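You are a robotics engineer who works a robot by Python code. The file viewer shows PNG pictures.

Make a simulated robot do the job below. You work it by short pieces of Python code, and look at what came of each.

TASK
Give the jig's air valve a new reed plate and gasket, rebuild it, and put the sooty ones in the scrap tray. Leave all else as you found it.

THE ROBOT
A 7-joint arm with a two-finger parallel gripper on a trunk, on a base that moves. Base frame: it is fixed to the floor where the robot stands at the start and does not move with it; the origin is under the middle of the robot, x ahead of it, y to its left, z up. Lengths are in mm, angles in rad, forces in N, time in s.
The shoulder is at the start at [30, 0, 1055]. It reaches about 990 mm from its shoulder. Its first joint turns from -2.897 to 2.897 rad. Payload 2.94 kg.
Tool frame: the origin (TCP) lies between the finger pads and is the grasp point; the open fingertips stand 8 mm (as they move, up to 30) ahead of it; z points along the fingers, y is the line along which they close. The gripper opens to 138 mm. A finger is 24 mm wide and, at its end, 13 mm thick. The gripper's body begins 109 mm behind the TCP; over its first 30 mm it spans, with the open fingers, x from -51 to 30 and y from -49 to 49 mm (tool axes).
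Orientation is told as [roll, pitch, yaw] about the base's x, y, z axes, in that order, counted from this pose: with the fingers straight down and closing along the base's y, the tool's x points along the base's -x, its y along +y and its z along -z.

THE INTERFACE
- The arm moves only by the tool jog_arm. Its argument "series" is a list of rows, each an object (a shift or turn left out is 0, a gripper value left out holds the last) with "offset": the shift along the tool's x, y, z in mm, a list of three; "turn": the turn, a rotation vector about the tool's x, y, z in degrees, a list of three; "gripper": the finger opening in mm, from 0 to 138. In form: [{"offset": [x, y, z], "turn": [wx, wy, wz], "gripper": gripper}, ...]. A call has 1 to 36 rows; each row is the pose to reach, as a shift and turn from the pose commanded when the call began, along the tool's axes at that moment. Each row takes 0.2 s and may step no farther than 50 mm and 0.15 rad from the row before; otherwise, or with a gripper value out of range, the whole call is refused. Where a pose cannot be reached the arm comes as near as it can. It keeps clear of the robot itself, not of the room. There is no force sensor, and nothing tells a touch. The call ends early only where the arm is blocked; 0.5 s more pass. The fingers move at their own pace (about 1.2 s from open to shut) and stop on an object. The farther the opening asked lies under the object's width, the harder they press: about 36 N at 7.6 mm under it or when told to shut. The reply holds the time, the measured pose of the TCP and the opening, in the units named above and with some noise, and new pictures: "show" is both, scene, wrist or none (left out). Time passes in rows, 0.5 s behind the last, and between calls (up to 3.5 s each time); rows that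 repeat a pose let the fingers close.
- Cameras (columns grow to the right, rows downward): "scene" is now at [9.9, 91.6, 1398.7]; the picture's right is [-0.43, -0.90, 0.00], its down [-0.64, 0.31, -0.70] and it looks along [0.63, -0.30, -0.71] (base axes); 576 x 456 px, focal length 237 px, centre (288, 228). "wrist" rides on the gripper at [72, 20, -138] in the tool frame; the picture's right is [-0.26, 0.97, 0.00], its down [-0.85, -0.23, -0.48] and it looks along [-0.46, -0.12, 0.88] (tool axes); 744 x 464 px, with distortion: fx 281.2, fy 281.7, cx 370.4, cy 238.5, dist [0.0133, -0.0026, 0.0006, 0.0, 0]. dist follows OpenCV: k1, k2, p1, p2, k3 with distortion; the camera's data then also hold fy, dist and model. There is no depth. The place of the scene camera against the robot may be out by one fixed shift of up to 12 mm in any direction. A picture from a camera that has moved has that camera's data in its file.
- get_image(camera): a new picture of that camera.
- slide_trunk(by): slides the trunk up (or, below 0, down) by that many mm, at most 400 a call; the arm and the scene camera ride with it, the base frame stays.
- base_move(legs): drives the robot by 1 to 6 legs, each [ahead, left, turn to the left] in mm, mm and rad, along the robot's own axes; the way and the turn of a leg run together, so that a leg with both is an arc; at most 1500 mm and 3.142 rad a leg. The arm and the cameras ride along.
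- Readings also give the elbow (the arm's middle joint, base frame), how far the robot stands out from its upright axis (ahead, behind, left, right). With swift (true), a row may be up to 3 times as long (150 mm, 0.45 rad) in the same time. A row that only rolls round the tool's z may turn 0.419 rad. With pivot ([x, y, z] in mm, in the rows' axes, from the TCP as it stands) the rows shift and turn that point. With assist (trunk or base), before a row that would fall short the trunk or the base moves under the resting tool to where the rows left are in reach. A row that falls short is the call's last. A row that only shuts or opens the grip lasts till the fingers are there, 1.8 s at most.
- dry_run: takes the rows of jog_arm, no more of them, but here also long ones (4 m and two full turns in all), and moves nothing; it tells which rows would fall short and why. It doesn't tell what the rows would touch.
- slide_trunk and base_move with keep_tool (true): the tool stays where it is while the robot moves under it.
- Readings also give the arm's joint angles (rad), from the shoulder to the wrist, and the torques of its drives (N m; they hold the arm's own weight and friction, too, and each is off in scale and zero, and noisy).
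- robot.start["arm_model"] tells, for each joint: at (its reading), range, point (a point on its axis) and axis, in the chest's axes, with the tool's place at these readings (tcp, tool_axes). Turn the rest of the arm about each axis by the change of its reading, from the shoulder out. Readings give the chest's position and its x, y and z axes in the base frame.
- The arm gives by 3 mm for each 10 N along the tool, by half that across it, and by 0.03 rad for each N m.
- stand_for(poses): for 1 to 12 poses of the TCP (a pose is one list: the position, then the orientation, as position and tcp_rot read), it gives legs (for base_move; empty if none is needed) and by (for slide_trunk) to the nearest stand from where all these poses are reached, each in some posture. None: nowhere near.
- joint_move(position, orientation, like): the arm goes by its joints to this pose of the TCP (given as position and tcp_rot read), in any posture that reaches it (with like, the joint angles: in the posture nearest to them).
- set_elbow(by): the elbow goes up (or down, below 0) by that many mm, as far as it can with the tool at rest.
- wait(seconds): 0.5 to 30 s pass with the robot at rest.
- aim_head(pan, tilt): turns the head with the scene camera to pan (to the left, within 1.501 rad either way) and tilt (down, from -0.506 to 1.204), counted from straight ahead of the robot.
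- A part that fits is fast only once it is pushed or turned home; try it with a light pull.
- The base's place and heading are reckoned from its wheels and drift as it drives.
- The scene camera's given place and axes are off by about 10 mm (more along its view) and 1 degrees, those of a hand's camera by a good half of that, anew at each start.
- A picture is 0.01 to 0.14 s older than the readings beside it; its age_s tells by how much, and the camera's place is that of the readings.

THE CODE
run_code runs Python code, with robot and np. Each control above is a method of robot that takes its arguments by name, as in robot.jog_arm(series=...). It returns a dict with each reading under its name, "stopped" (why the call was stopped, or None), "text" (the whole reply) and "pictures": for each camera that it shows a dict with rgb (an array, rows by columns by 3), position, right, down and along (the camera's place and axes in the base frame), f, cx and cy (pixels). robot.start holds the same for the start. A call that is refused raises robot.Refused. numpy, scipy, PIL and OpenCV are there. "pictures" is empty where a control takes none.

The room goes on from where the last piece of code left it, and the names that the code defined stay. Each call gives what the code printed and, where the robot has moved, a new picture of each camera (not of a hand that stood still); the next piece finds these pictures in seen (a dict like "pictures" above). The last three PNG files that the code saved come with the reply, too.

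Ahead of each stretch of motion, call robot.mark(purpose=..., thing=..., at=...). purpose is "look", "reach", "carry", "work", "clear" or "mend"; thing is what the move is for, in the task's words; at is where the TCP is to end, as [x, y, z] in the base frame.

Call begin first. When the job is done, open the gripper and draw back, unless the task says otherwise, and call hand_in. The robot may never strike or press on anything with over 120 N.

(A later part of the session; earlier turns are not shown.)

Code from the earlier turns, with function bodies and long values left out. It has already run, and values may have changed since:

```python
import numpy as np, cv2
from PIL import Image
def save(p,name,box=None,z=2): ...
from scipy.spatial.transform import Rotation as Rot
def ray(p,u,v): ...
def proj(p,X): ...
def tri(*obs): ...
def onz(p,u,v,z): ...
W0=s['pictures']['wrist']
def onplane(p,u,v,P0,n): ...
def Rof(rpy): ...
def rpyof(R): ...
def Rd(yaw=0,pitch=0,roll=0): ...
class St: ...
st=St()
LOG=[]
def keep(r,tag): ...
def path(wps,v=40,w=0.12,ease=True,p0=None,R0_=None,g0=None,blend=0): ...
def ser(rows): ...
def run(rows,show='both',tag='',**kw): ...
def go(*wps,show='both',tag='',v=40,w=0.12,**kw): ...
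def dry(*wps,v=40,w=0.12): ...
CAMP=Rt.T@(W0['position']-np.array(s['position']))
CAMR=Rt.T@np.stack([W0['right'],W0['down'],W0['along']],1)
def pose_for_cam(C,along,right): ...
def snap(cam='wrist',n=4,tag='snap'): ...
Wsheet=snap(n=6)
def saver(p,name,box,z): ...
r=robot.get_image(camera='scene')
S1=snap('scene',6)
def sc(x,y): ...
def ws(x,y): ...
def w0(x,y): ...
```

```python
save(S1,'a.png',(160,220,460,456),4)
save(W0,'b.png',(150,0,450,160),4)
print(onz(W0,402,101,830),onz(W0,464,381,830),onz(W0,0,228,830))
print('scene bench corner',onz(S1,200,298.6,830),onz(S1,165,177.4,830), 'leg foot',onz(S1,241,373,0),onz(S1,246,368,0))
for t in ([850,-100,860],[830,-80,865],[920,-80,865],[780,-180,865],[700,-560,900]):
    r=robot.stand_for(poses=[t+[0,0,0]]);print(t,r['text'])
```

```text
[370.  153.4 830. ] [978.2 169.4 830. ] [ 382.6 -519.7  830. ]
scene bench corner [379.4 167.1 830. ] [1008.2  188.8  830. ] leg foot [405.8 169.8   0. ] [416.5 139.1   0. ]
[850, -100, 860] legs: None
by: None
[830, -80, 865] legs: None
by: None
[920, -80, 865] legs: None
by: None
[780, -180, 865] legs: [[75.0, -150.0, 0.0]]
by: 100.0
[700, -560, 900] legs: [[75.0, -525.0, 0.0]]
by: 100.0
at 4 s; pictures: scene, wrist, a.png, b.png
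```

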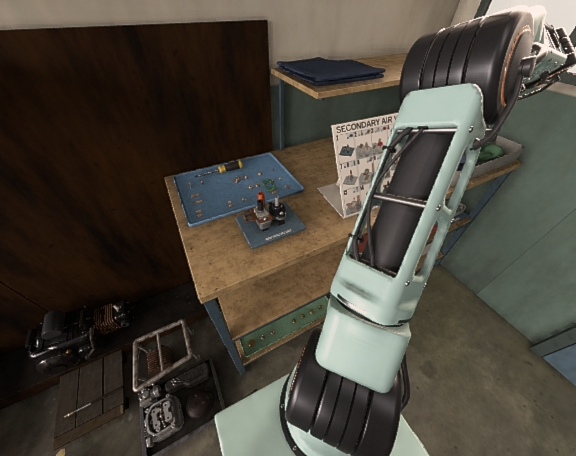

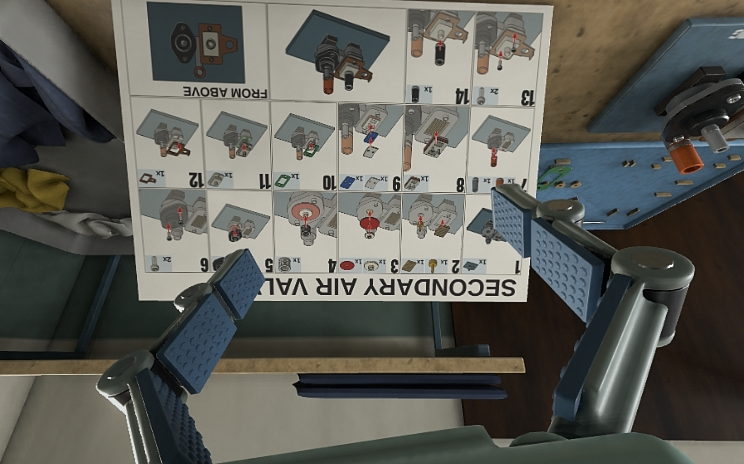

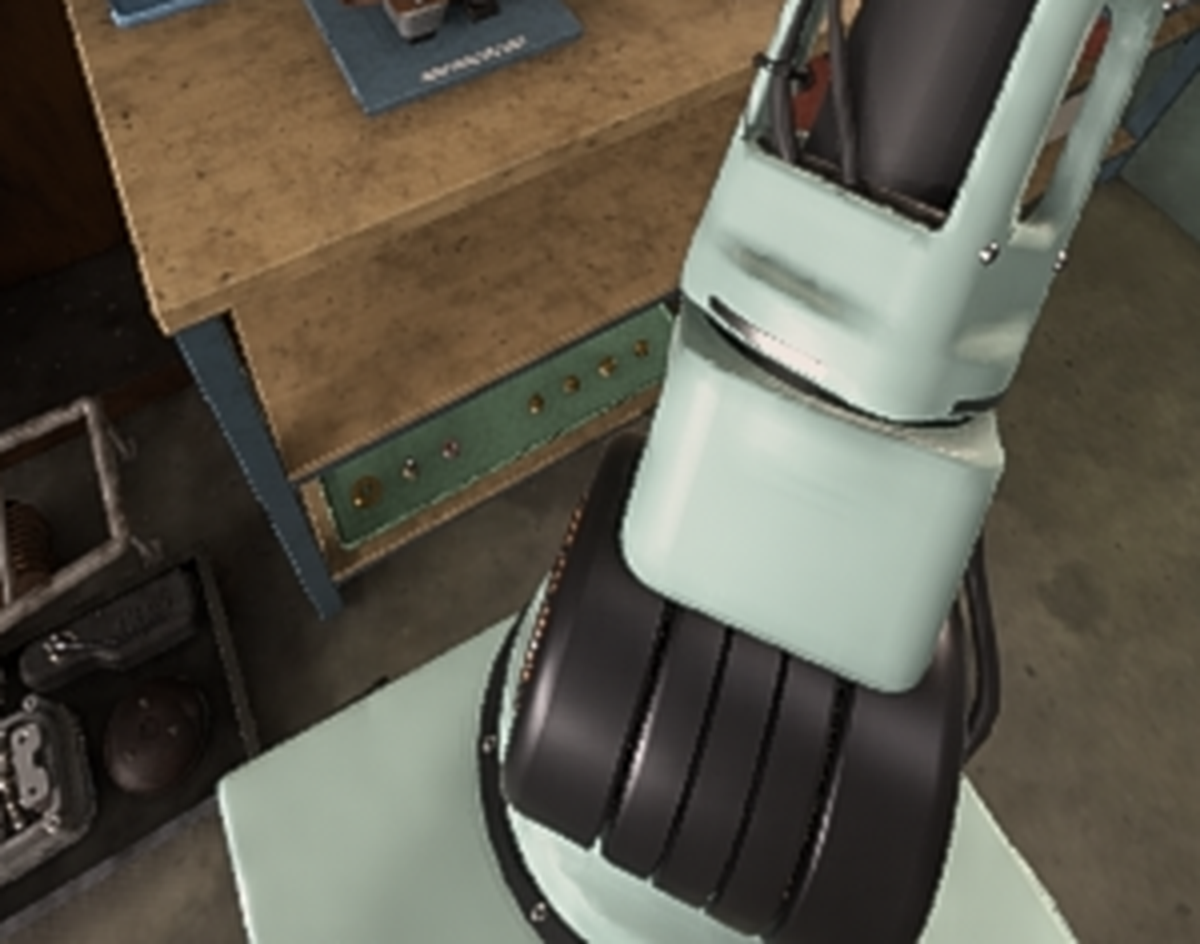

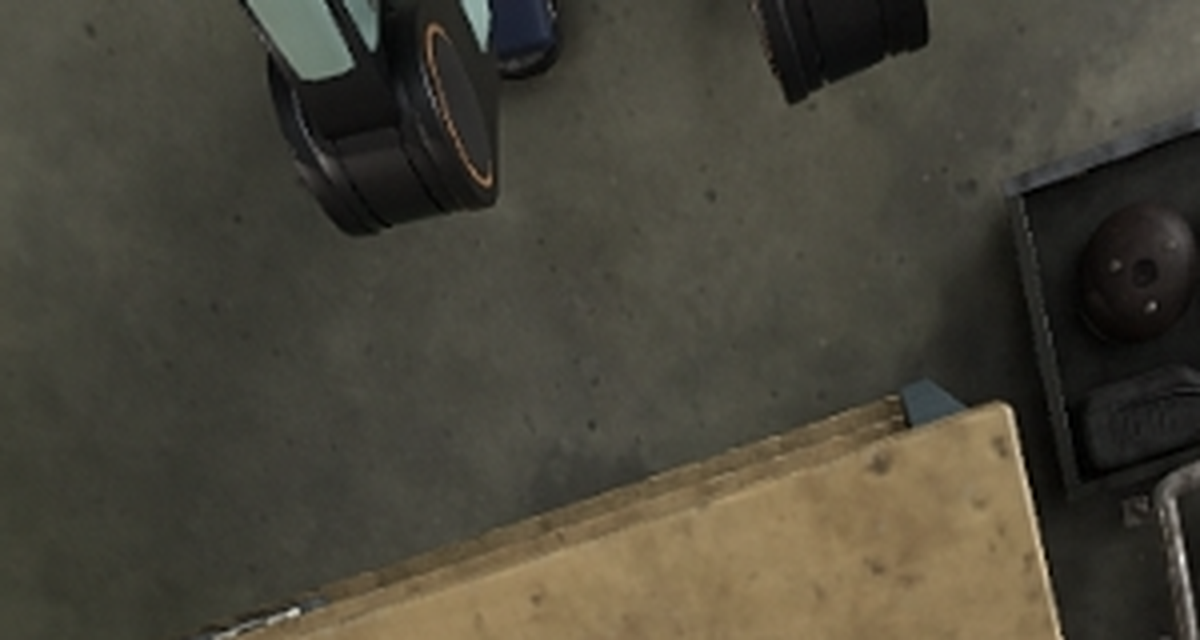

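```python
for z in (0,60,120):
    print(z,'wheelR',onz(W0,240,58,z),onz(W0,273,50,z),'wheelL',onz(W0,348,25,z),onz(W0,382,11,z),'floor tray',onz(W0,402,47,z),onz(W0,418,124,z))
for z in (850,880,915): print('chest corner',onz(S1,215,415,z),onz(S1,286,375,z))
for z in (100,200,300,400,500): print(z,'shelf',onz(S1,244,365,z),onz(S1,232,340,z))
print(robot.start['text'])
print([x for x in dir(robot) if not x.startswith('_')])
```

```text
0 wheelR [ 129.  -327.8    0. ] [ 137.8 -198.7    0. ] wheelL [139.1  90.5   0. ] [132.8 216.9   0. ] floor tray [252.7 262.8   0. ] [527.2 271.8   0. ]
60 wheelR [ 139.2 -306.4   60. ] [ 147.6 -183.5   60. ] wheelL [148.8  91.8  60. ] [142.8 212.1  60. ] floor tray [257.  255.8  60. ] [518.3 264.4  60. ]
120 wheelR [ 149.4 -285.   120. ] [ 157.4 -168.3  120. ] wheelL [158.5  93.  120. ] [152.9 207.3 120. ] floor tray [261.2 248.8 120. ] [509.3 257.  120. ]
chest corner [121.1 186.1 850. ] [122.3  42.1 850. ]
chest corner [115.  180.9 880. ] [116.1  44.8 880. ]
chest corner [107.9 174.9 915. ] [108.9  48.  915. ]
100 shelf [404.1 140.4 100. ] [543.4 159.8 100. ]
200 shelf [373.7 136.6 200. ] [502.3 154.5 200. ]
300 shelf [343.3 132.9 300. ] [461.2 149.3 300. ]
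400 shelf [312.9 129.2 400. ] [420.1 144.1 400. ]
500 shelf [282.5 125.5 500. ] [379.  138.9 500. ]
t: 0.0
position: [413.2, 96.8, 1109.5]
tcp_rot: [0.0, 0.002, 0.001]
finger_gap: 137.8
joint angles: [-0.279, 0.033, -0.033, 1.726, 0.002, 1.381, 0.246]
joint torques: [0.28, -10.75, 0.61, -6.81, 0.02, 0.03, -0.01]
elbow: [75.4, 12.6, 1416.0]
trunk travel left (down, up): [-275.0, 179.0]
robot x, y, heading: [3.1, -0.1, 0.004]
stands out: [465.0, 283.0, 283.0, 283.0]
chest position: [1.3, 0.9, 1054.3]
chest axes: [[1.0, 0.0, 0.0], [0.0, 1.0, 0.0], [0.0, 0.0, 1.0]]
head pan, tilt: [-0.45, 0.796]
['Refused', 'start']
at 4 s; pictures: none, as the robot has not moved
```

```python
robot.mark(purpose='reach',thing='black hose on the air valve',at=[390,-110,1060])
r=go(([390,-110,1060],Rd(0),138),v=45,tag='front')
def snapw(n=4,tag='snap'):
    p=snap('wrist',n,tag)
    Rc=np.stack([p['right'],p['down'],p['along']],1)
    p['R']=Rot.from_matrix(Rc@CAMR.T).as_matrix();p['tcp']=p['position']-p['R']@CAMP;p['gap']=st.last['finger_gap']
    return p
W1=snapw()
print(W1['tcp'],r['stands out'],r['chest position'])
save(W1,'a.png',(100,0,650,200),2.6)
save(W1,'b.png',(230,190,560,440),4.5)
```

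```text
t 6.0 pos [390.7, -111.2, 1061.7] err [ 0.7 -1.2  1.7] rot [-0.3 -0.1  0. ] rerr [-0.29 -0.06 -0.  ] gap 137.8 
  q [-0.15, 0.002, -0.443, 1.899, -0.005, 1.239, -0.293] tq [0.4, -8.54, 0.67, -6.66, 0.08, 0.11, 0.01] log 7
snap wrist log 8 None
[ 389.46456925 -112.03861322 1060.70914331] [442.0, 283.0, 283.0, 283.0] [1.3, 0.8, 1053.8]
at 6 s; pictures: scene, wrist, a.png, b.png
```

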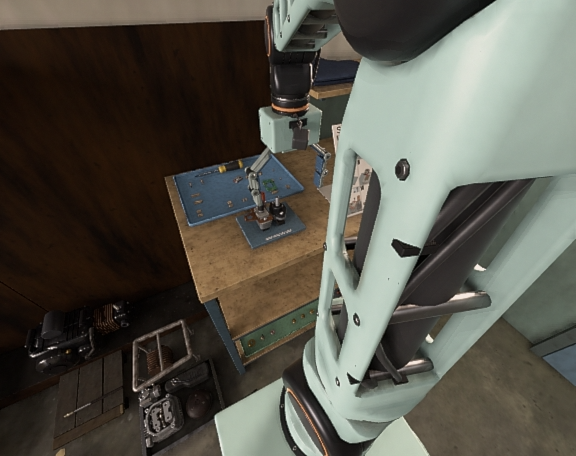

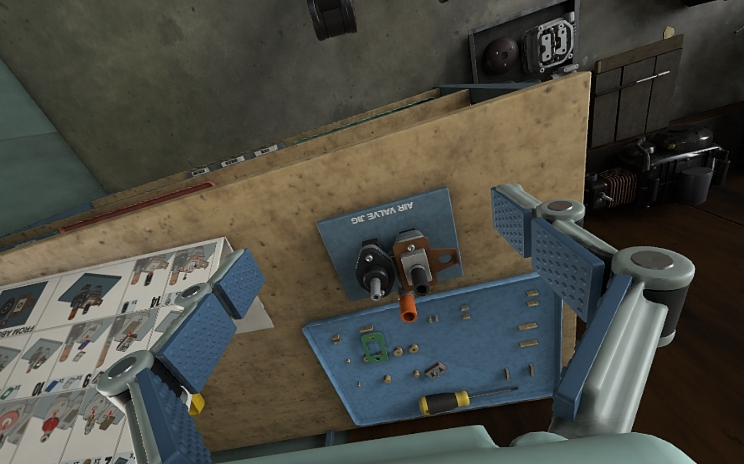

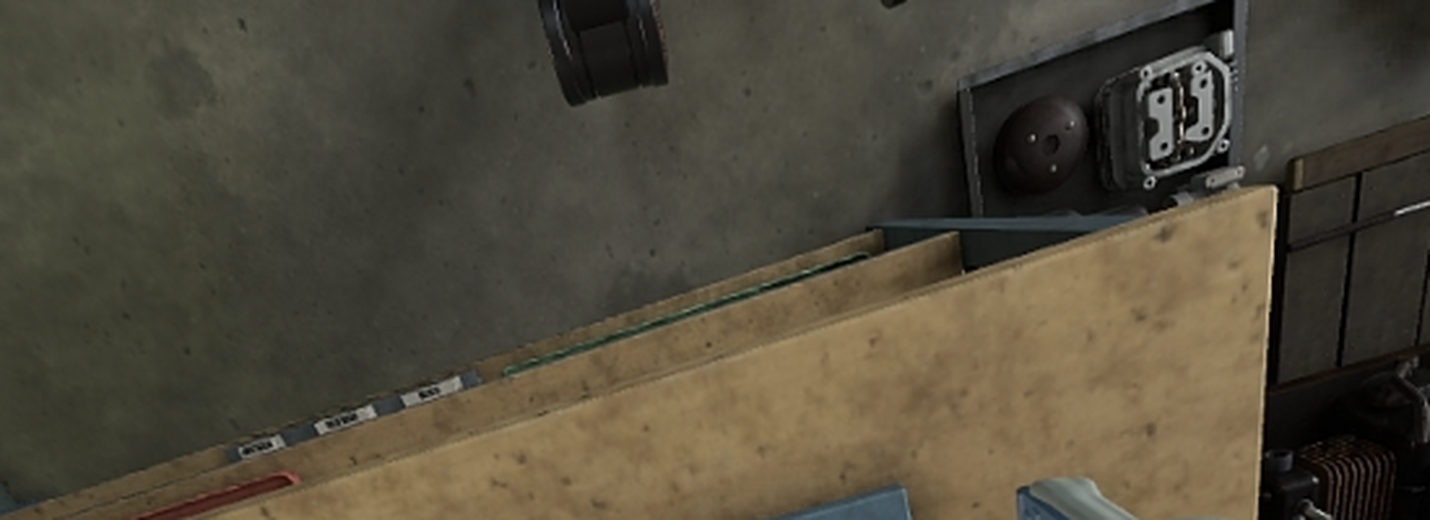

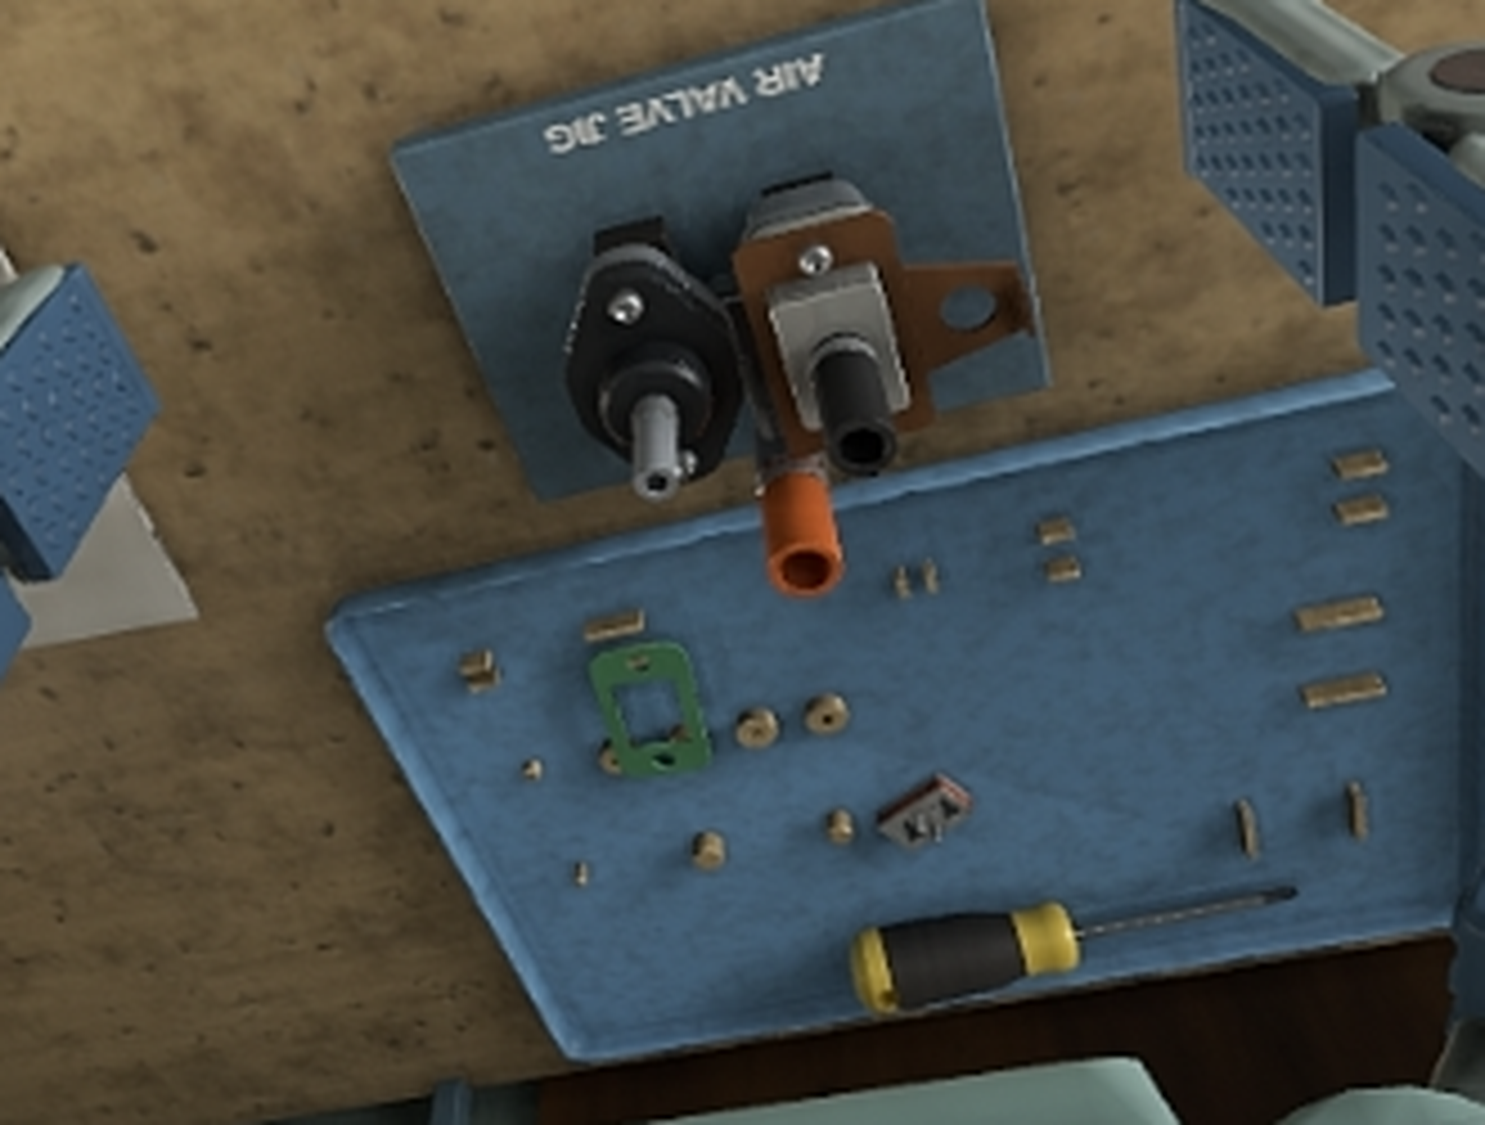

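```python
def a1(x,y): return (W1,100+x/2.6,y/2.6)
def b1(x,y): return (W1,230+x/4.5,190+y/4.5)
def b0(x,y): return (W0,150+x/4,y/4)
print('knee',tri(a1(572,105),b0(358,235)),tri(a1(667,82),b0(495,205)))
print('knee2',tri(a1(888,8),b0(793,104)))
print('bench corner',tri(a1(1277,187),b0(1004,403)))
print('floor tray',tri(a1(958,80),b0(1005,187)))
print('shelf low',tri(a1(882,230),b0(898,394)),'shelf mid',tri(a1(958,233),b0(903,418)))
for n,(pa,pb) in dict(orange=((806,568),(808,447)),black=((862,446),(800,378)),screwF=((816,260),(795,270)),brhole=((968,307),(893,297)),
   plateC=((392,152),(588,205)),plateD=((1050,385),(1008,340)),rest1=((827,715),(929,541)),rest2=((757,728),(888,550)),reedplate=((925,812),(1002,602)),
   gasket=((650,708),(818,540)),tip=((1297,891),(1235,650)),butt=((855,972),(975,700)),neck=((1078,935),(1106,676)),
   rA1=((902,580),(953,461)),rA2=((931,575),(968,458)),rB1=((1055,530),(1037,428)),rB2=((1063,570),(1046,451)),rC1=((1360,464),(1205,388)),rC2=((1362,510),(1212,413)),
   rD1=((1338,612),(1216,479)),rD2=((1343,690),(1231,524)),rE1=((1246,828),(1197,608)),rE2=((1356,808),(1259,597)),pg1=((840,827),(953,611)),pg2=((708,850),(877,628)),pg3=((581,872),(803,642)),pg4=((533,769),(760,579))).items():
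    print(n,tri(b1(*pa),w0(*pb)))
print('sheet',tri((W1,226,237),(W0,118,241)),tri((W1,274,327),(W0,177,320)))
print('sheet top',onplane(Wsheet,744-435/2,464-325/2,[0,-345,0],[0,1,0]))
print('yellow',onz(W0,67,407,855),onz(W0,108,367,855),onz(W0,55,388,855),onz(W1,205,400,855),onz(W1,193,415,855))
```

```text
knee (array([ 200.4, -181.8,  415.2]), [0.3, 0.3]) (array([205.1, -96.5, 401.1]), [1.0, 1.0])
knee2 (array([205.5,  99. , 401.7]), [0.7, 0.7])
bench corner (array([370.1, 152.5, 825.8]), [0.4, 0.4])
floor tray (array([253.3, 252.6,  69.1]), [2.9, 2.9])
shelf low (array([383.9, 121.6, 148. ]), [0.3, 0.3]) shelf mid (array([384.3, 120. , 471. ]), [0.7, 0.7])
orange (array([ 593.4, -112.9,  916.4]), [0.0, 0.0])
black (array([542.5, -88.9, 929.7]), [0.7, 0.7])
screwF (array([506.8, -89.3, 889. ]), [0.3, 0.3])
brhole (array([535.2, -49.6, 886.9]), [0.4, 0.4])
plateC (array([ 465.5, -212. ,  833.5]), [0.3, 0.3])
plateD (array([610.2, -19.3, 834.8]), [0.3, 0.3])
rest1 (array([ 759.2, -127.2,  831.2]), [0.2, 0.2])
rest2 (array([ 758.4, -157.1,  832.3]), [0.4, 0.4])
reedplate (array([830. , -97.3, 832.2]), [0.8, 0.8])
gasket (array([ 732.2, -196.8,  835.8]), [1.0, 1.0])
tip (array([920.6,  56.8, 836.4]), [1.3, 1.3])
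butt (array([ 914.7, -146.1,  845.3]), [0.5, 0.5])
neck (array([917.7, -42.7, 842.2]), [0.6, 0.6])
rA1 (array([692.4, -84.7, 832.2]), [0.9, 0.9])
rA2 (array([690.8, -73.5, 834. ]), [1.0, 1.0])
rB1 (array([682.2, -24.2, 830.9]), [0.2, 0.2])
rB2 (array([700.7, -23.7, 833. ]), [0.1, 0.1])
rC1 (array([677.9,  86.7, 831.8]), [0.4, 0.4])
rC2 (array([698.3,  86.6, 833.2]), [0.3, 0.3])
rD1 (array([752.2,  78. , 832.7]), [1.1, 1.1])
rD2 (array([795.8,  79.3, 833.1]), [0.5, 0.5])
rE1 (array([875.3,  38.1, 831.8]), [0.1, 0.1])
rE2 (array([873.5,  84.4, 832.6]), [0.7, 0.7])
pg1 (array([ 830. , -135.3,  832.2]), [0.5, 0.5])
pg2 (array([ 832.4, -196.1,  831.6]), [1.2, 1.2])
pg3 (array([ 832.6, -255.8,  831.5]), [1.1, 1.1])
pg4 (array([ 762.5, -257.2,  830.1]), [1.2, 1.2])
sheet (array([ 452.4, -350.6,  831.8]), [0.4, 0.4]) (array([ 632.1, -352.7,  837.9]), [0.8, 0.8])
sheet top [ 625.9 -345.  1085.8]
yellow [ 787.8 -725.3  855. ] [ 696.2 -543.1  855. ] [ 723.5 -698.8  855. ] [ 766.1 -556.6  855. ] [ 805.  -607.4  855. ]
at 6 s; pictures: none, as the robot has not moved
```

```python
from scipy.optimize import least_squares
AM=robot.start['arm_model'];Q0=np.array(AM['at']);AP=np.array(AM['point']);AA=np.array(AM['axis']);AA/=np.linalg.norm(AA,axis=1)[:,None];RNG=np.array(AM['range'])
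TA=np.array(AM['tool_axes']).T
def fk(q,chest):
    R=np.eye(3);t=np.zeros(3);pts=[]
    for i in range(7):
        pts.append(R@AP[i]+t+chest)
        Ri=Rot.from_rotvec(AA[i]*(q[i]-Q0[i])).as_matrix()
        t=R@(AP[i]-Ri@AP[i])+t;R=R@Ri
    return R@np.array(AM['tcp'])+t+chest,R@TA,np.array(pts)
print(fk(st.last['joint angles'],np.array(st.last['chest position']))[:2])
def ik(p,R,chest,q0):
    q0=np.clip(q0,RNG[:,0]+.01,RNG[:,1]-.01)
    def f(q):
        P,RR,pts=fk(q,chest)
        return np.r_[(P-p),300*Rot.from_matrix(RR@R.T).as_rotvec(),0.5*(q-q0),1.0*q[2]]
    r=least_squares(f,q0,bounds=(RNG[:,0],RNG[:,1]));P,RR,pts=fk(r.x,chest)
    return r.x,np.linalg.norm(r.fun[:6]),pts
def Rax(axis,deg): return Rot.from_rotvec(np.array(axis,float)/np.linalg.norm(axis)*np.radians(deg)).as_matrix()
for by in (-180,-240):
  ch=np.array([141,by,1154.]);print('base y',by)
  q=np.array(st.last['joint angles'])
  for n,p,R in [('jig',[535,-90,930],Rd(0)),('sd',[916-22*np.sin(.26),-100,866],Rax([0,1,0],-15)@Rd(90)),('sd10',[916-22*np.sin(.17),-100,866],Rax([0,1,0],-10)@Rd(90)),('edgeV',[420,90,866],Rd(0)),('edge45',[405,90,858],Rd(0,-45)),('edgeH',[400,90,842],Rd(0,-90)),('drive',[507,-90,1070],Rd(0)),('plate',[830,-97,860],Rd(-40)),('scrap',[745,-590,870],Rd(0))]:
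    q,e,pts=ik(np.array(p,float),R,ch,q);print(' ',n,q.round(2),round(e,1),'elbow',pts[3].round(),'wrist',pts[5].round())
```

```text
(array([ 392.40750925, -109.46290406, 1060.62048355]), array([[-9.99998757e-01, -1.57253733e-03,  1.53365483e-04],
       [-1.57340566e-03,  9.99981750e-01, -5.83737943e-03],
       [-1.44163182e-04, -5.83761348e-03, -9.99982971e-01]]))
base y -180
  jig [-0.33  0.36 -0.1   2.22  0.07  0.57  0.18] 0.0 elbow [ 322. -131. 1479.] wrist [ 535.  -90. 1202.]
  sd [-0.09  1.19  0.07  0.86 -0.12  0.84 -1.39] 0.0 elbow [ 516. -146. 1257.] wrist [ 840. -100. 1129.]
  sd10 [-0.11  1.31  0.03  0.59 -0.06  1.07 -1.44] 0.0 elbow [ 525. -141. 1215.] wrist [ 865. -100. 1134.]
  edgeV [-1.03  0.53 -0.23  2.25  0.31  0.39  0.55] 0.0 elbow [ 285.   -4. 1449.] wrist [ 420.   90. 1138.]
  edge45 [-1.52  0.72 -0.1   2.49  1.36 -0.73  0.12] 0.0 elbow [ 187.   84. 1401.] wrist [ 213.   90. 1050.]
  edgeH [-1.81  1.4  -0.06  2.09  1.77 -1.43  0.33] 0.0 elbow [  87.  171. 1182.] wrist [128.  90. 842.]
  drive [-2.36 -1.47 -1.06  2.16  1.96 -1.93 -1.66] 0.0 elbow [ 445. -409. 1208.] wrist [ 507.  -90. 1342.]
  plate [-2.83 -1.47 -1.86  0.94  1.83 -1.4  -1.86] 0.0 elbow [ 522. -260. 1182.] wrist [ 830.  -97. 1132.]
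  scrap [-2.03 -1.47 -1.79  1.14  1.63 -1.35 -3.  ] 68.5 elbow [ 359. -488. 1184.] wrist [ 706. -523. 1138.]
base y -240
  jig [-0.48  0.4  -0.1   2.15  0.07  0.59  0.33] 0.0 elbow [ 324. -165. 1473.] wrist [ 535.  -90. 1202.]
  sd [-0.19  1.23  0.06  0.77 -0.13  0.89 -1.3 ] 0.0 elbow [ 515. -173. 1242.] wrist [ 840. -100. 1129.]
  sd10 [-0.19  1.39  0.03  0.43 -0.07  1.16 -1.35] 0.0 elbow [ 524. -170. 1186.] wrist [ 865. -100. 1134.]
  edgeV [-1.11  0.59 -0.22  2.1   0.27  0.48  0.69] 0.0 elbow [ 279.  -38. 1434.] wrist [ 420.   90. 1138.]
  edge45 [-2.32  1.12 -0.94  2.31  0.42  0.1   1.3 ] 0.0 elbow [ -34.   24. 1292.] wrist [ 213.   90. 1050.]
  edgeH [-2.74  1.91 -0.88  1.95 -0.01  0.67  2.34] 0.0 elbow [-124.  -87. 1012.] wrist [128.  90. 842.]
  drive [-0.9   0.08 -0.5   2.1   0.05  0.97  0.37] 0.0 elbow [ 220. -204. 1510.] wrist [ 507.  -90. 1342.]
  plate [-0.28  1.19 -0.15  0.85  0.16  1.11  0.85] 0.0 elbow [ 506. -151. 1257.] wrist [ 830.  -97. 1132.]
  scrap [ 0.54  1.16 -0.01  0.87  0.01  1.11 -0.55] 0.0 elbow [ 465. -418. 1267.] wrist [ 745. -590. 1142.]
at 6 s; pictures: none, as the robot has not moved
```

```python
robot.mark(purpose='reach',thing='air valve jig and screwdriver',at=[528,-310,1160])
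r=robot.slide_trunk(by=100);print(r['text'])
r=robot.base_move(legs=[[138,-200,0]]);print(r['text'])
st.last=r;st.p=np.array(r['position'],float);st.R=Rof(r['tcp_rot'])
W2=snapw()
```

```text
t: 7.8
position: [391.5, -111.6, 1160.1]
tcp_rot: [-0.001, 0.001, 0.002]
finger_gap: 137.8
joint angles: [-0.169, 0.005, -0.469, 1.901, 0.003, 1.237, -0.304]
joint torques: [0.05, -9.42, 0.91, -6.68, -0.06, 0.12, 0.04]
elbow: [64.0, -10.5, 1513.2]
trunk travel left (down, up): [-375.0, 79.0]
robot x, y, heading: [3.1, -0.1, 0.004]
stands out: [442.0, 283.0, 283.0, 283.0]
chest position: [0.0, -0.4, 1155.5]
chest axes: [[1.0, 0.0, 0.0], [0.0, 1.0, 0.0], [0.0, 0.0, 1.0]]
head pan, tilt: [-0.45, 0.796]
t: 14.0
position: [491.9, -264.9, 1161.6]
tcp_rot: [-0.001, 0.001, 0.0]
finger_gap: 137.8
joint angles: [-0.169, 0.003, -0.469, 1.899, 0.002, 1.239, -0.304]
joint torques: [0.31, -8.93, 0.64, -6.83, 0.0, 0.06, 0.03]
elbow: [163.4, -163.0, 1514.7]
trunk travel left (down, up): [-375.0, 79.0]
robot x, y, heading: [101.8, -150.9, -0.005]
stands out: [442.0, 283.0, 283.0, 283.0]
chest position: [100.8, -152.1, 1154.3]
chest axes: [[1.0, -0.0018, 0.0], [0.0018, 1.0, 0.0], [0.0, 0.0, 1.0]]
head pan, tilt: [-0.45, 0.796]
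stopped in leg 1: the robot was blocked (the scanner: something stands in the base's way); the commanded pose is now the measured one
snap wrist log 9 None
at 14 s; pictures: scene, wrist
```

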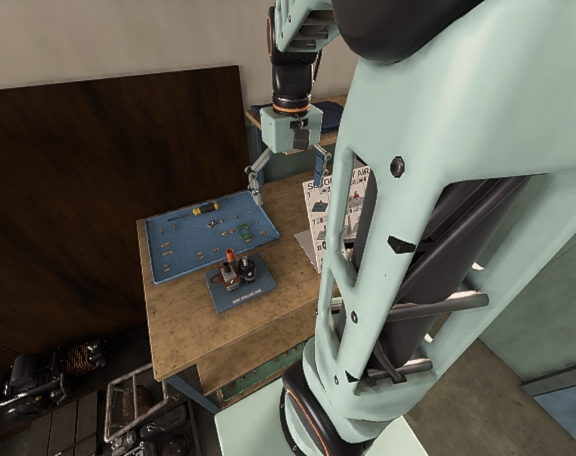

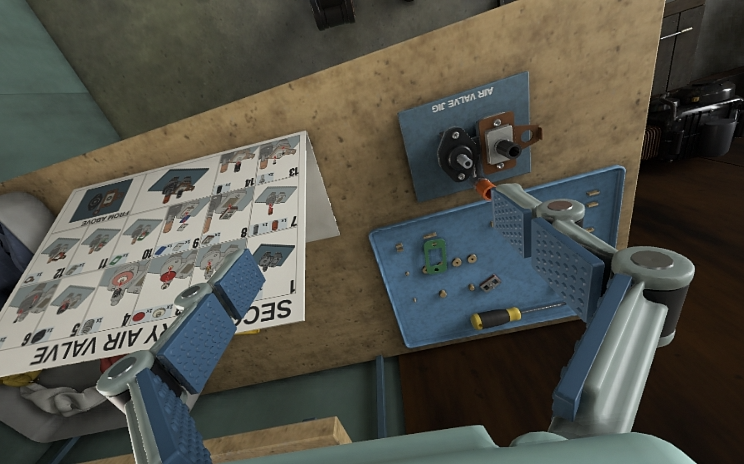

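```python
st.R=Rof([0,0,0.0]);st.p=np.array(r['position'],float)
robot.mark(purpose='look',thing='screws of the air valve',at=[530,-90,968])
r=go(([525,-120,1020],Rd(0),70),([530,-90,968],Rd(0),70),tag='v1')
V1=snapw(8)
print(V1['tcp'],np.degrees(rpyof(V1['R'])))
save(V1,'a.png',(230,90,510,330),5)
```

```text
t 16.0 pos [527.8, -89.6, 969.1] err [-2.2  0.4  1.1] rot [-0.2  0.2  0. ] rerr [-0.17  0.17  0.  ] gap 69.5 
  q [-0.377, 0.337, -0.248, 2.1, 0.119, 0.721, 0.051] tq [0.69, -13.09, 0.39, -4.59, 0.09, -0.05, 0.0] log 11
snap wrist log 12 None
[527.94043093 -90.8780843  969.45733227] [-0.36224467  0.33359642 -0.02378603]
at 16 s; pictures: scene, wrist, a.png
```

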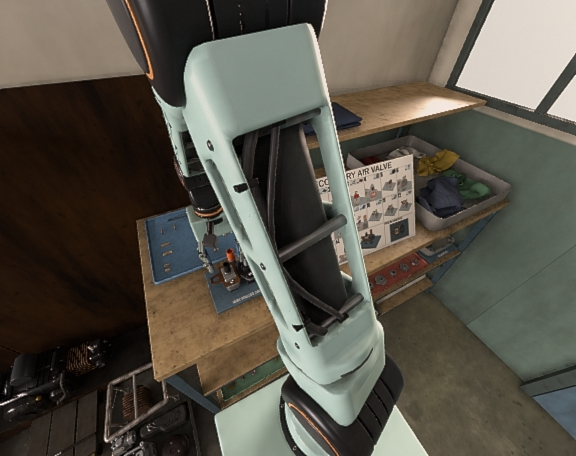

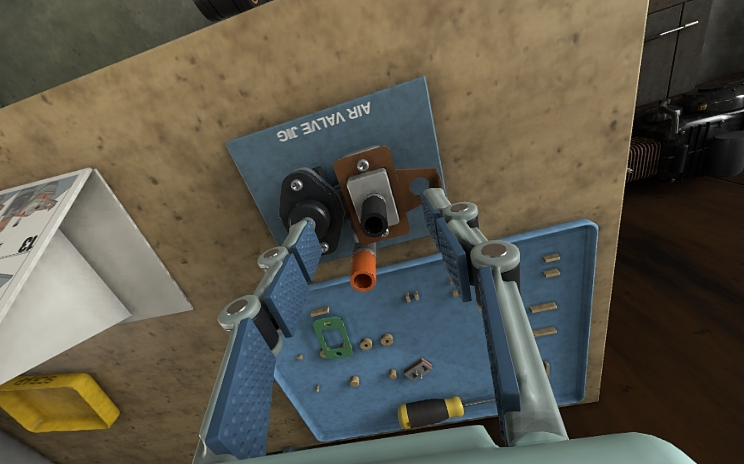

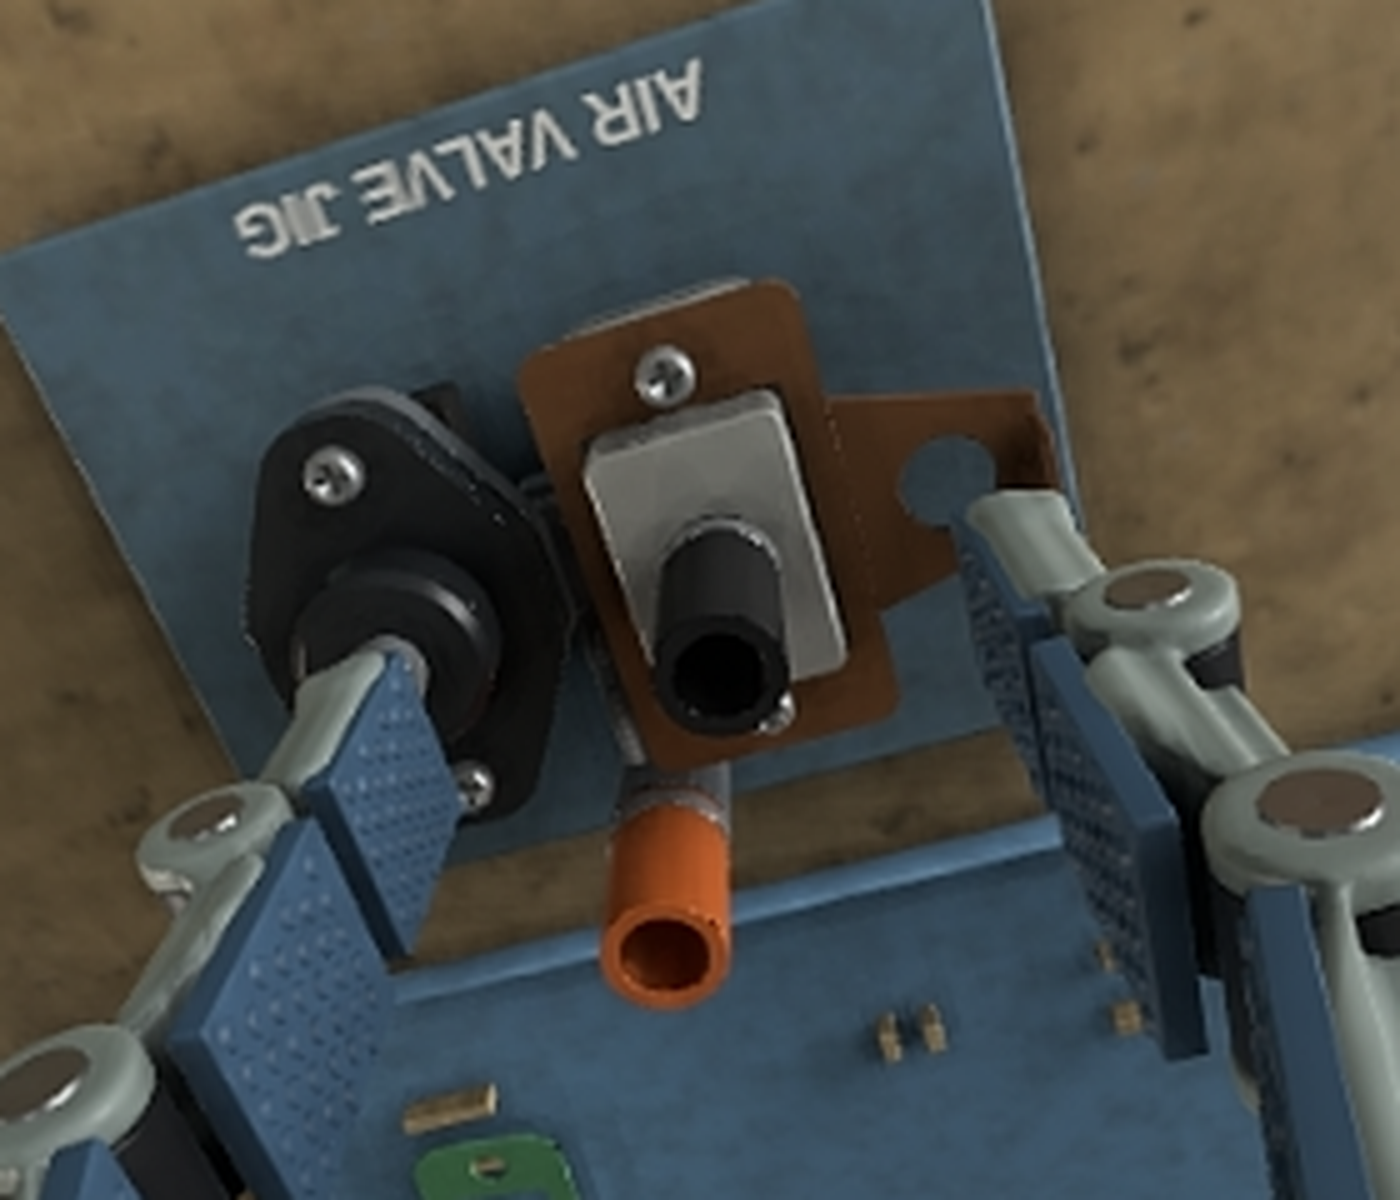

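```python
robot.mark(purpose='reach',thing='screwdriver',at=[565,-80,970])
r=go(([565,-80,970],Rd(90),48),tag='v2',w=0.14)
V2=snapw(8)
print(V2['tcp'],np.degrees(rpyof(V2['R'])))
save(V2,'a.png',(260,100,540,340),5)
```

```text
t 19.0 pos [564.0, -78.5, 969.5] err [-1.   1.5 -0.5] rot [-0.1  0.1 90.3] rerr [-0.11 -0.06  0.3 ] gap 47.6 
  q [-0.105, 0.408, 0.077, 1.974, -0.044, 0.761, -1.37] tq [0.61, -14.98, 0.75, -5.1, -0.05, 0.07, 0.05] log 14
snap wrist log 15 None
[564.61457796 -79.23174642 968.69423958] [3.77522092e-02 1.08596748e-01 9.02122139e+01]
at 19 s; pictures: scene, wrist, a.png
```

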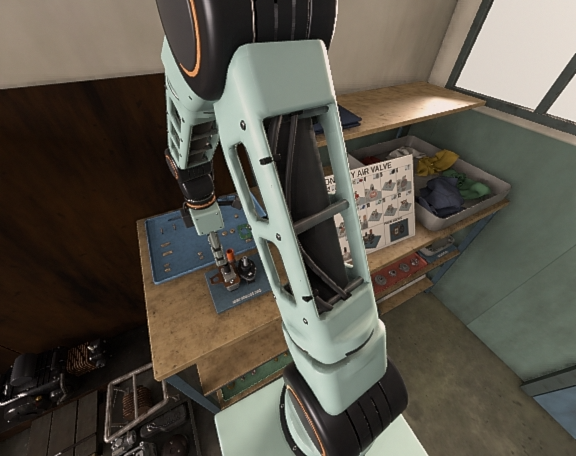

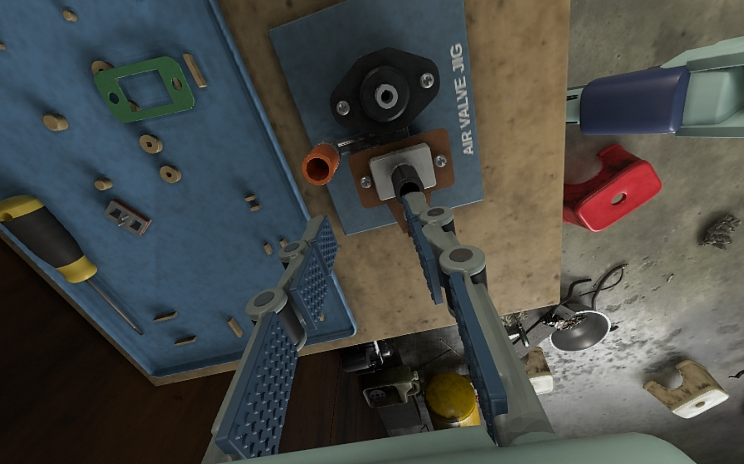

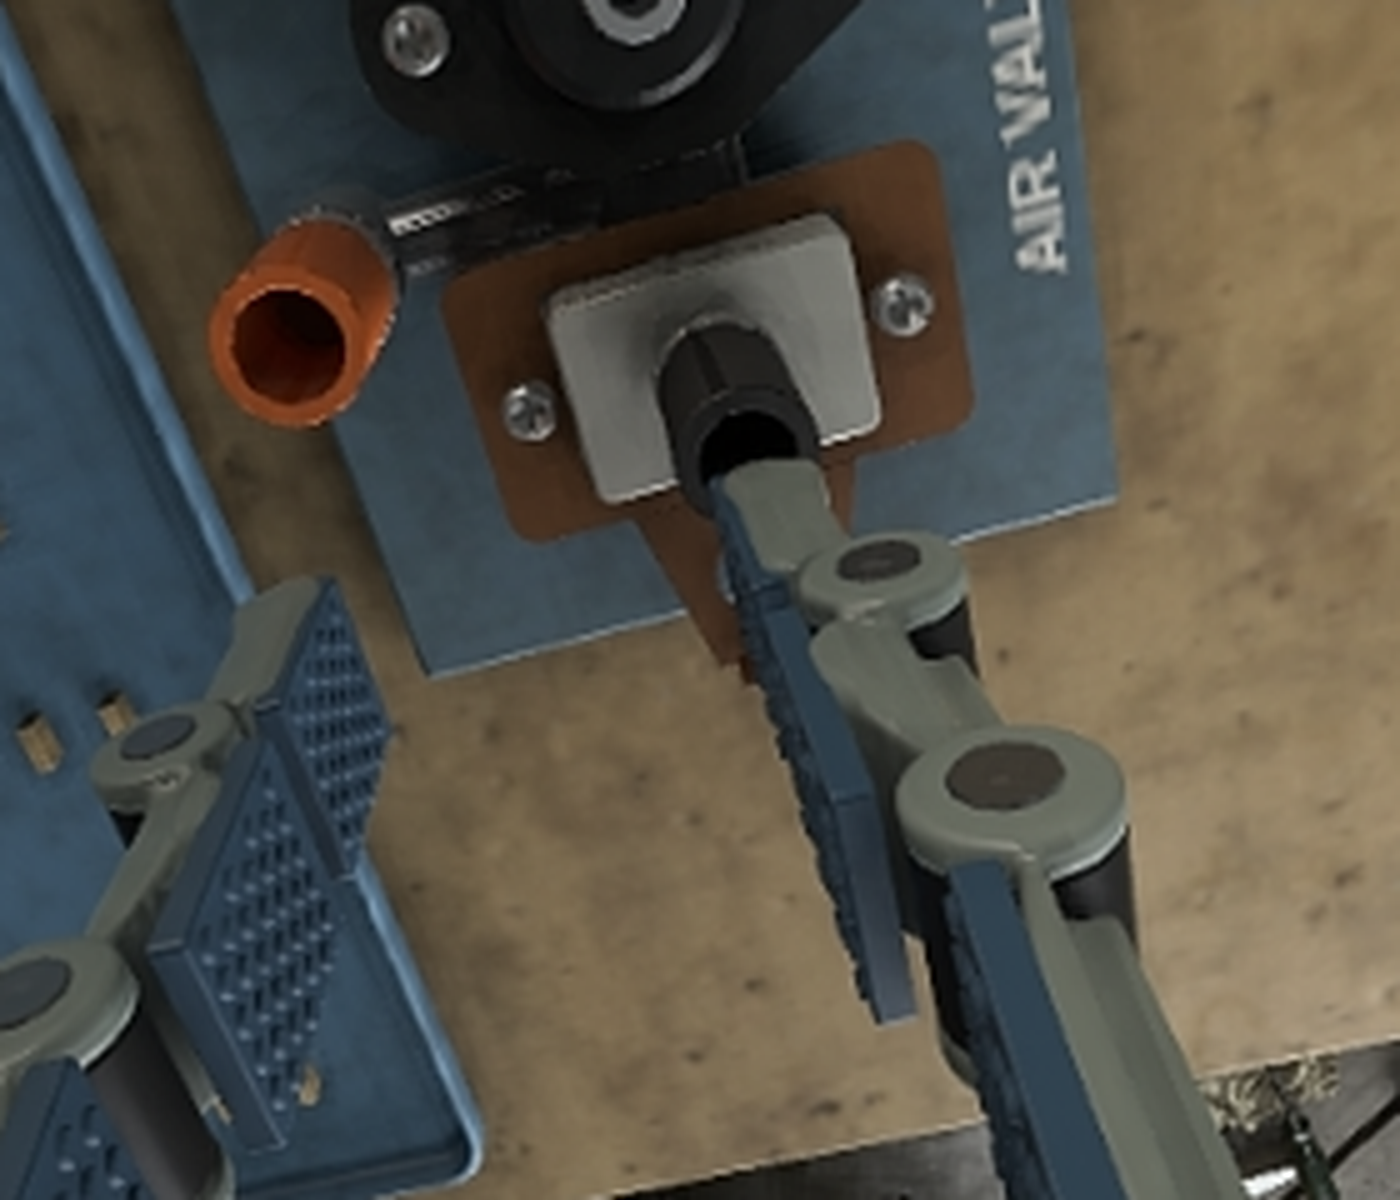

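```python
import copy
CAL=dict(dp=np.zeros(3),dr=np.zeros(3))
def fix(p):
    if 'R' not in p or 'nom' not in p:
        Rc=np.stack([p['right'],p['down'],p['along']],1)
        p['R']=Rot.from_matrix(Rc@CAMR.T).as_matrix();p['tcp']=np.array(p['position'])-p['R']@CAMP;p['nom']=True
    return p
def cam(p,dp=None,dr=None,dt=None,dR=None):
    fix(p)
    dp=CAL['dp'] if dp is None else dp; dr=CAL['dr'] if dr is None else dr
    dt=p.get('dt',np.zeros(3)) if dt is None else dt; dR=p.get('dR',np.zeros(3)) if dR is None else dR
    R=Rot.from_rotvec(dR).as_matrix()@p['R']; Rc=R@CAMR@Rot.from_rotvec(dr).as_matrix()
    q={k:p[k] for k in ('f','fy','cx','cy','dist','rgb')}
    q.update(position=p['tcp']+dt+R@(CAMP+dp),right=Rc[:,0],down=Rc[:,1],along=Rc[:,2],R=R,tcp=p['tcp']+dt);return q
def ortho(c,z,x0,x1,y0,y1,res=1.0,interp=cv2.INTER_CUBIC):
    # picture: up = +x, left = +y
    xs=x1-(np.arange(int(round((x1-x0)*res)))+.5)/res; ys=y1-(np.arange(int(round((y1-y0)*res)))+.5)/res
    X,Y=np.meshgrid(xs,ys,indexing='ij');P=np.stack([X.ravel(),Y.ravel(),np.full(X.size,z)],1)
    uv=proj(c,P).astype(np.float32); bad=((P-c['position'])@c['along'])<1; uv[bad]=-100
    return cv2.remap(np.ascontiguousarray(c['rgb']),uv[:,0].reshape(X.shape),uv[:,1].reshape(X.shape),interp)
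def gray(im): return cv2.cvtColor(im,cv2.COLOR_RGB2GRAY).astype(np.float32)
def hp(g,s=6): 
    g=np.log(g+8);return cv2.GaussianBlur(g,(0,0),0.8)-cv2.GaussianBlur(g,(0,0),s)
def subpk(m):
    _,v,_,(j,i)=cv2.minMaxLoc(m)
    if i<1 or j<1 or i>=m.shape[0]-1 or j>=m.shape[1]-1: return None
    di=0.5*(m[i-1,j]-m[i+1,j])/(m[i-1,j]-2*m[i,j]+m[i+1,j]);dj=0.5*(m[i,j-1]-m[i,j+1])/(m[i,j-1]-2*m[i,j]+m[i,j+1])
    return i+di,j+dj,v
for p in (W0,Wsheet,W1,W2,V1,V2): fix(p)
ims=[ortho(cam(p),826,350,980,-420,180,0.8) for p in (W0,Wsheet,W1,W2,V1,V2)]
Image.fromarray(np.vstack([np.hstack(ims[:3]),np.hstack(ims[3:])])).save('a.png')
```

```text
at 19 s; pictures: a.png
```

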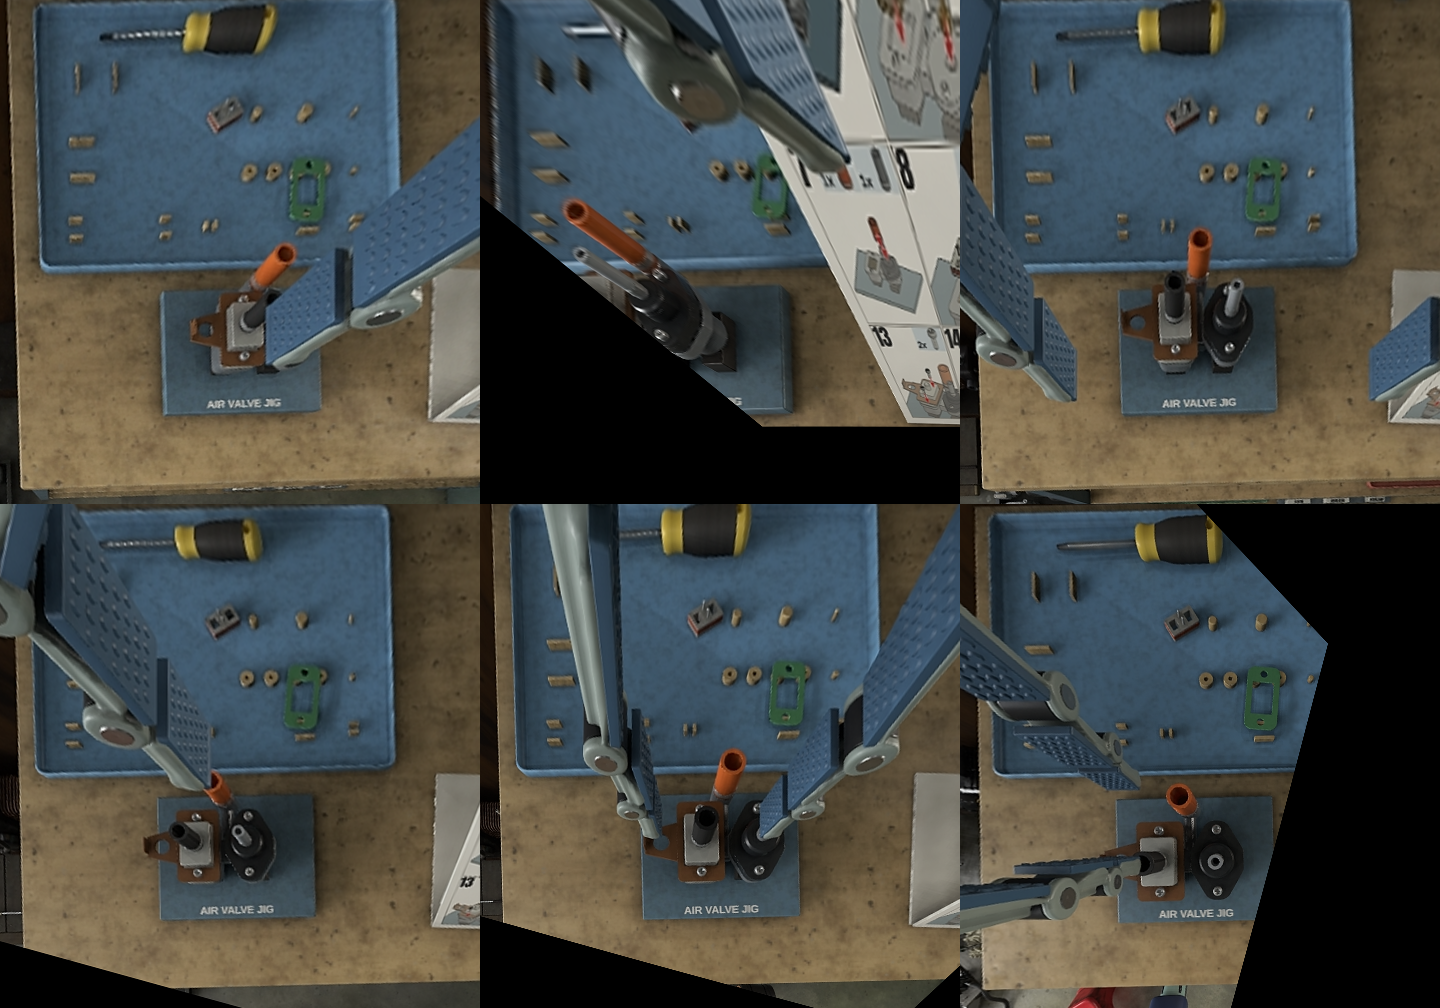

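```python
ZB=826.0
BOX=(360,980,-560,170)
def benchmask(im):
    f=im.astype(float)+1;r,g,b=f[...,0],f[...,1],f[...,2]
    return ((r/g>1.08)&(r/g<1.42)&(b/g<0.80)&(b/g>0.5)&(g>35)).astype(np.uint8)
def traymask(im):
    f=im.astype(float)+1;r,g,b=f[...,0],f[...,1],f[...,2]
    return ((b/r>1.35)&(g>35)).astype(np.uint8)
def pmatch(ref,p,z=None,box=BOX,h=16,sr=9,step=16,res=1.0,thr=0.75,mask=benchmask):
    z=ZB if z is None else z
    ca,cb=cam(ref),cam(p);A=ortho(ca,z,*box,res);B=ortho(cb,z,*box,res)
    mA=cv2.blur(mask(A).astype(np.float32),(2*h+5,2*h+5));mB=cv2.blur(mask(B).astype(np.float32),(2*h+9,2*h+9))
    a,b=hp(gray(A)),hp(gray(B));out={}
    for i in range(h+sr,a.shape[0]-h-sr,step):
        for j in range(h+sr,a.shape[1]-h-sr,step):
            if mA[i,j]<.97 or mB[i,j]<.97: continue
            pk=subpk(cv2.matchTemplate(b[i-h-sr:i+h+sr+1,j-h-sr:j+h+sr+1],a[i-h:i+h+1,j-h:j+h+1],cv2.TM_CCOEFF_NORMED))
            if pk is None or pk[2]<thr: continue
            Pa=[box[1]-(i+.5)/res,box[3]-(j+.5)/res,z];Pb=[Pa[0]-(pk[0]-sr)/res,Pa[1]-(pk[1]-sr)/res,z]
            out[(i,j)]=(np.array(Pa),np.array(Pb),proj(ca,Pa)[0],proj(cb,Pb)[0],pk[2])
    return out
VIEWS=[W1,W0,Wsheet,W2,V1,V2]
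M={k:pmatch(W1,p,sr=12,thr=0.7) for k,p in enumerate(VIEWS) if k>0}
for k,m in M.items():
    d=np.array([v[1]-v[0] for v in m.values()]);print(k,len(m),np.median(d,0).round(2) if len(m) else '',d.std(0).round(2) if len(m) else '')
def crop(p,cx,cy,hw,z,hh=None):
    hh=hh or hw
    x0,y0=int(round(cx-hw)),int(round(cy-hh));im=Image.fromarray(p['rgb']).crop((x0,y0,x0+2*hw,y0+2*hh)).resize((2*hw*z,2*hh*z),Image.BICUBIC)
    return np.array(im),x0,y0
def grid(im,x0,y0,z,step=10):
    im=np.ascontiguousarray(im)
    for u in range(int(np.ceil(x0/step))*step,x0+im.shape[1]//z,step):
        X=int((u+.5-x0)*z);cv2.line(im,(X,0),(X,8),(255,255,0),1);cv2.putText(im,str(u),(X-12,20),0,0.4,(255,255,0),1)
    for v in range(int(np.ceil(y0/step))*step,y0+im.shape[0]//z,step):
        Y=int((v+.5-y0)*z);cv2.line(im,(0,Y),(8,Y),(255,255,0),1);cv2.putText(im,str(v),(10,Y+4),0,0.4,(255,255,0),1)
    return im
def view(p,box,z,name,pts=None,gam=1.0,c=None,lines=None):
    im=Image.fromarray(p['rgb']).crop(box);im=np.array(im.resize((im.width*z,im.height*z),Image.BICUBIC))
    if gam!=1: im=(255*(im/255.)**gam).astype(np.uint8)
    im=grid(im,box[0],box[1],z,10 if z>=5 else 20)
    c=c or (cam(p) if 'dist' in p else p)
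    if pts is not None:
        for u,v in proj(c,pts):
            cv2.drawMarker(im,(int(round((u+.5-box[0])*z-.5)),int(round((v+.5-box[1])*z-.5))),(255,0,0),cv2.MARKER_CROSS,9,1)
    for L in (lines or []):
        uv=proj(c,L);cv2.polylines(im,[np.round(((uv+.5-box[:2])*z-.5)*16).astype(np.int32)],False,(255,60,255),1,cv2.LINE_AA,4)
    if name: Image.fromarray(im).save(name)
    return im
view(V1,(250,175,490,305),6,'a.png',gam=0.8);view(V2,(270,180,470,310),7,'b.png',gam=0.8);view(W1,(170,170,600,330),3,'c.png',gam=0.8)
```

```text
1 243 [0.84 0.87 0.  ] [1.78 1.2  0.  ]
2 26 [-1.05 -2.15  0.  ] [0.26 0.3  0.  ]
3 359 [ 1.46 -4.34  0.  ] [1.17 1.36 0.  ]
4 212 [ 2.06 -1.75  0.  ] [0.66 1.63 0.  ]
5 43 [1.88 0.51 0.  ] [0.41 0.79 0.  ]
at 19 s; pictures: a.png, b.png, c.png
```

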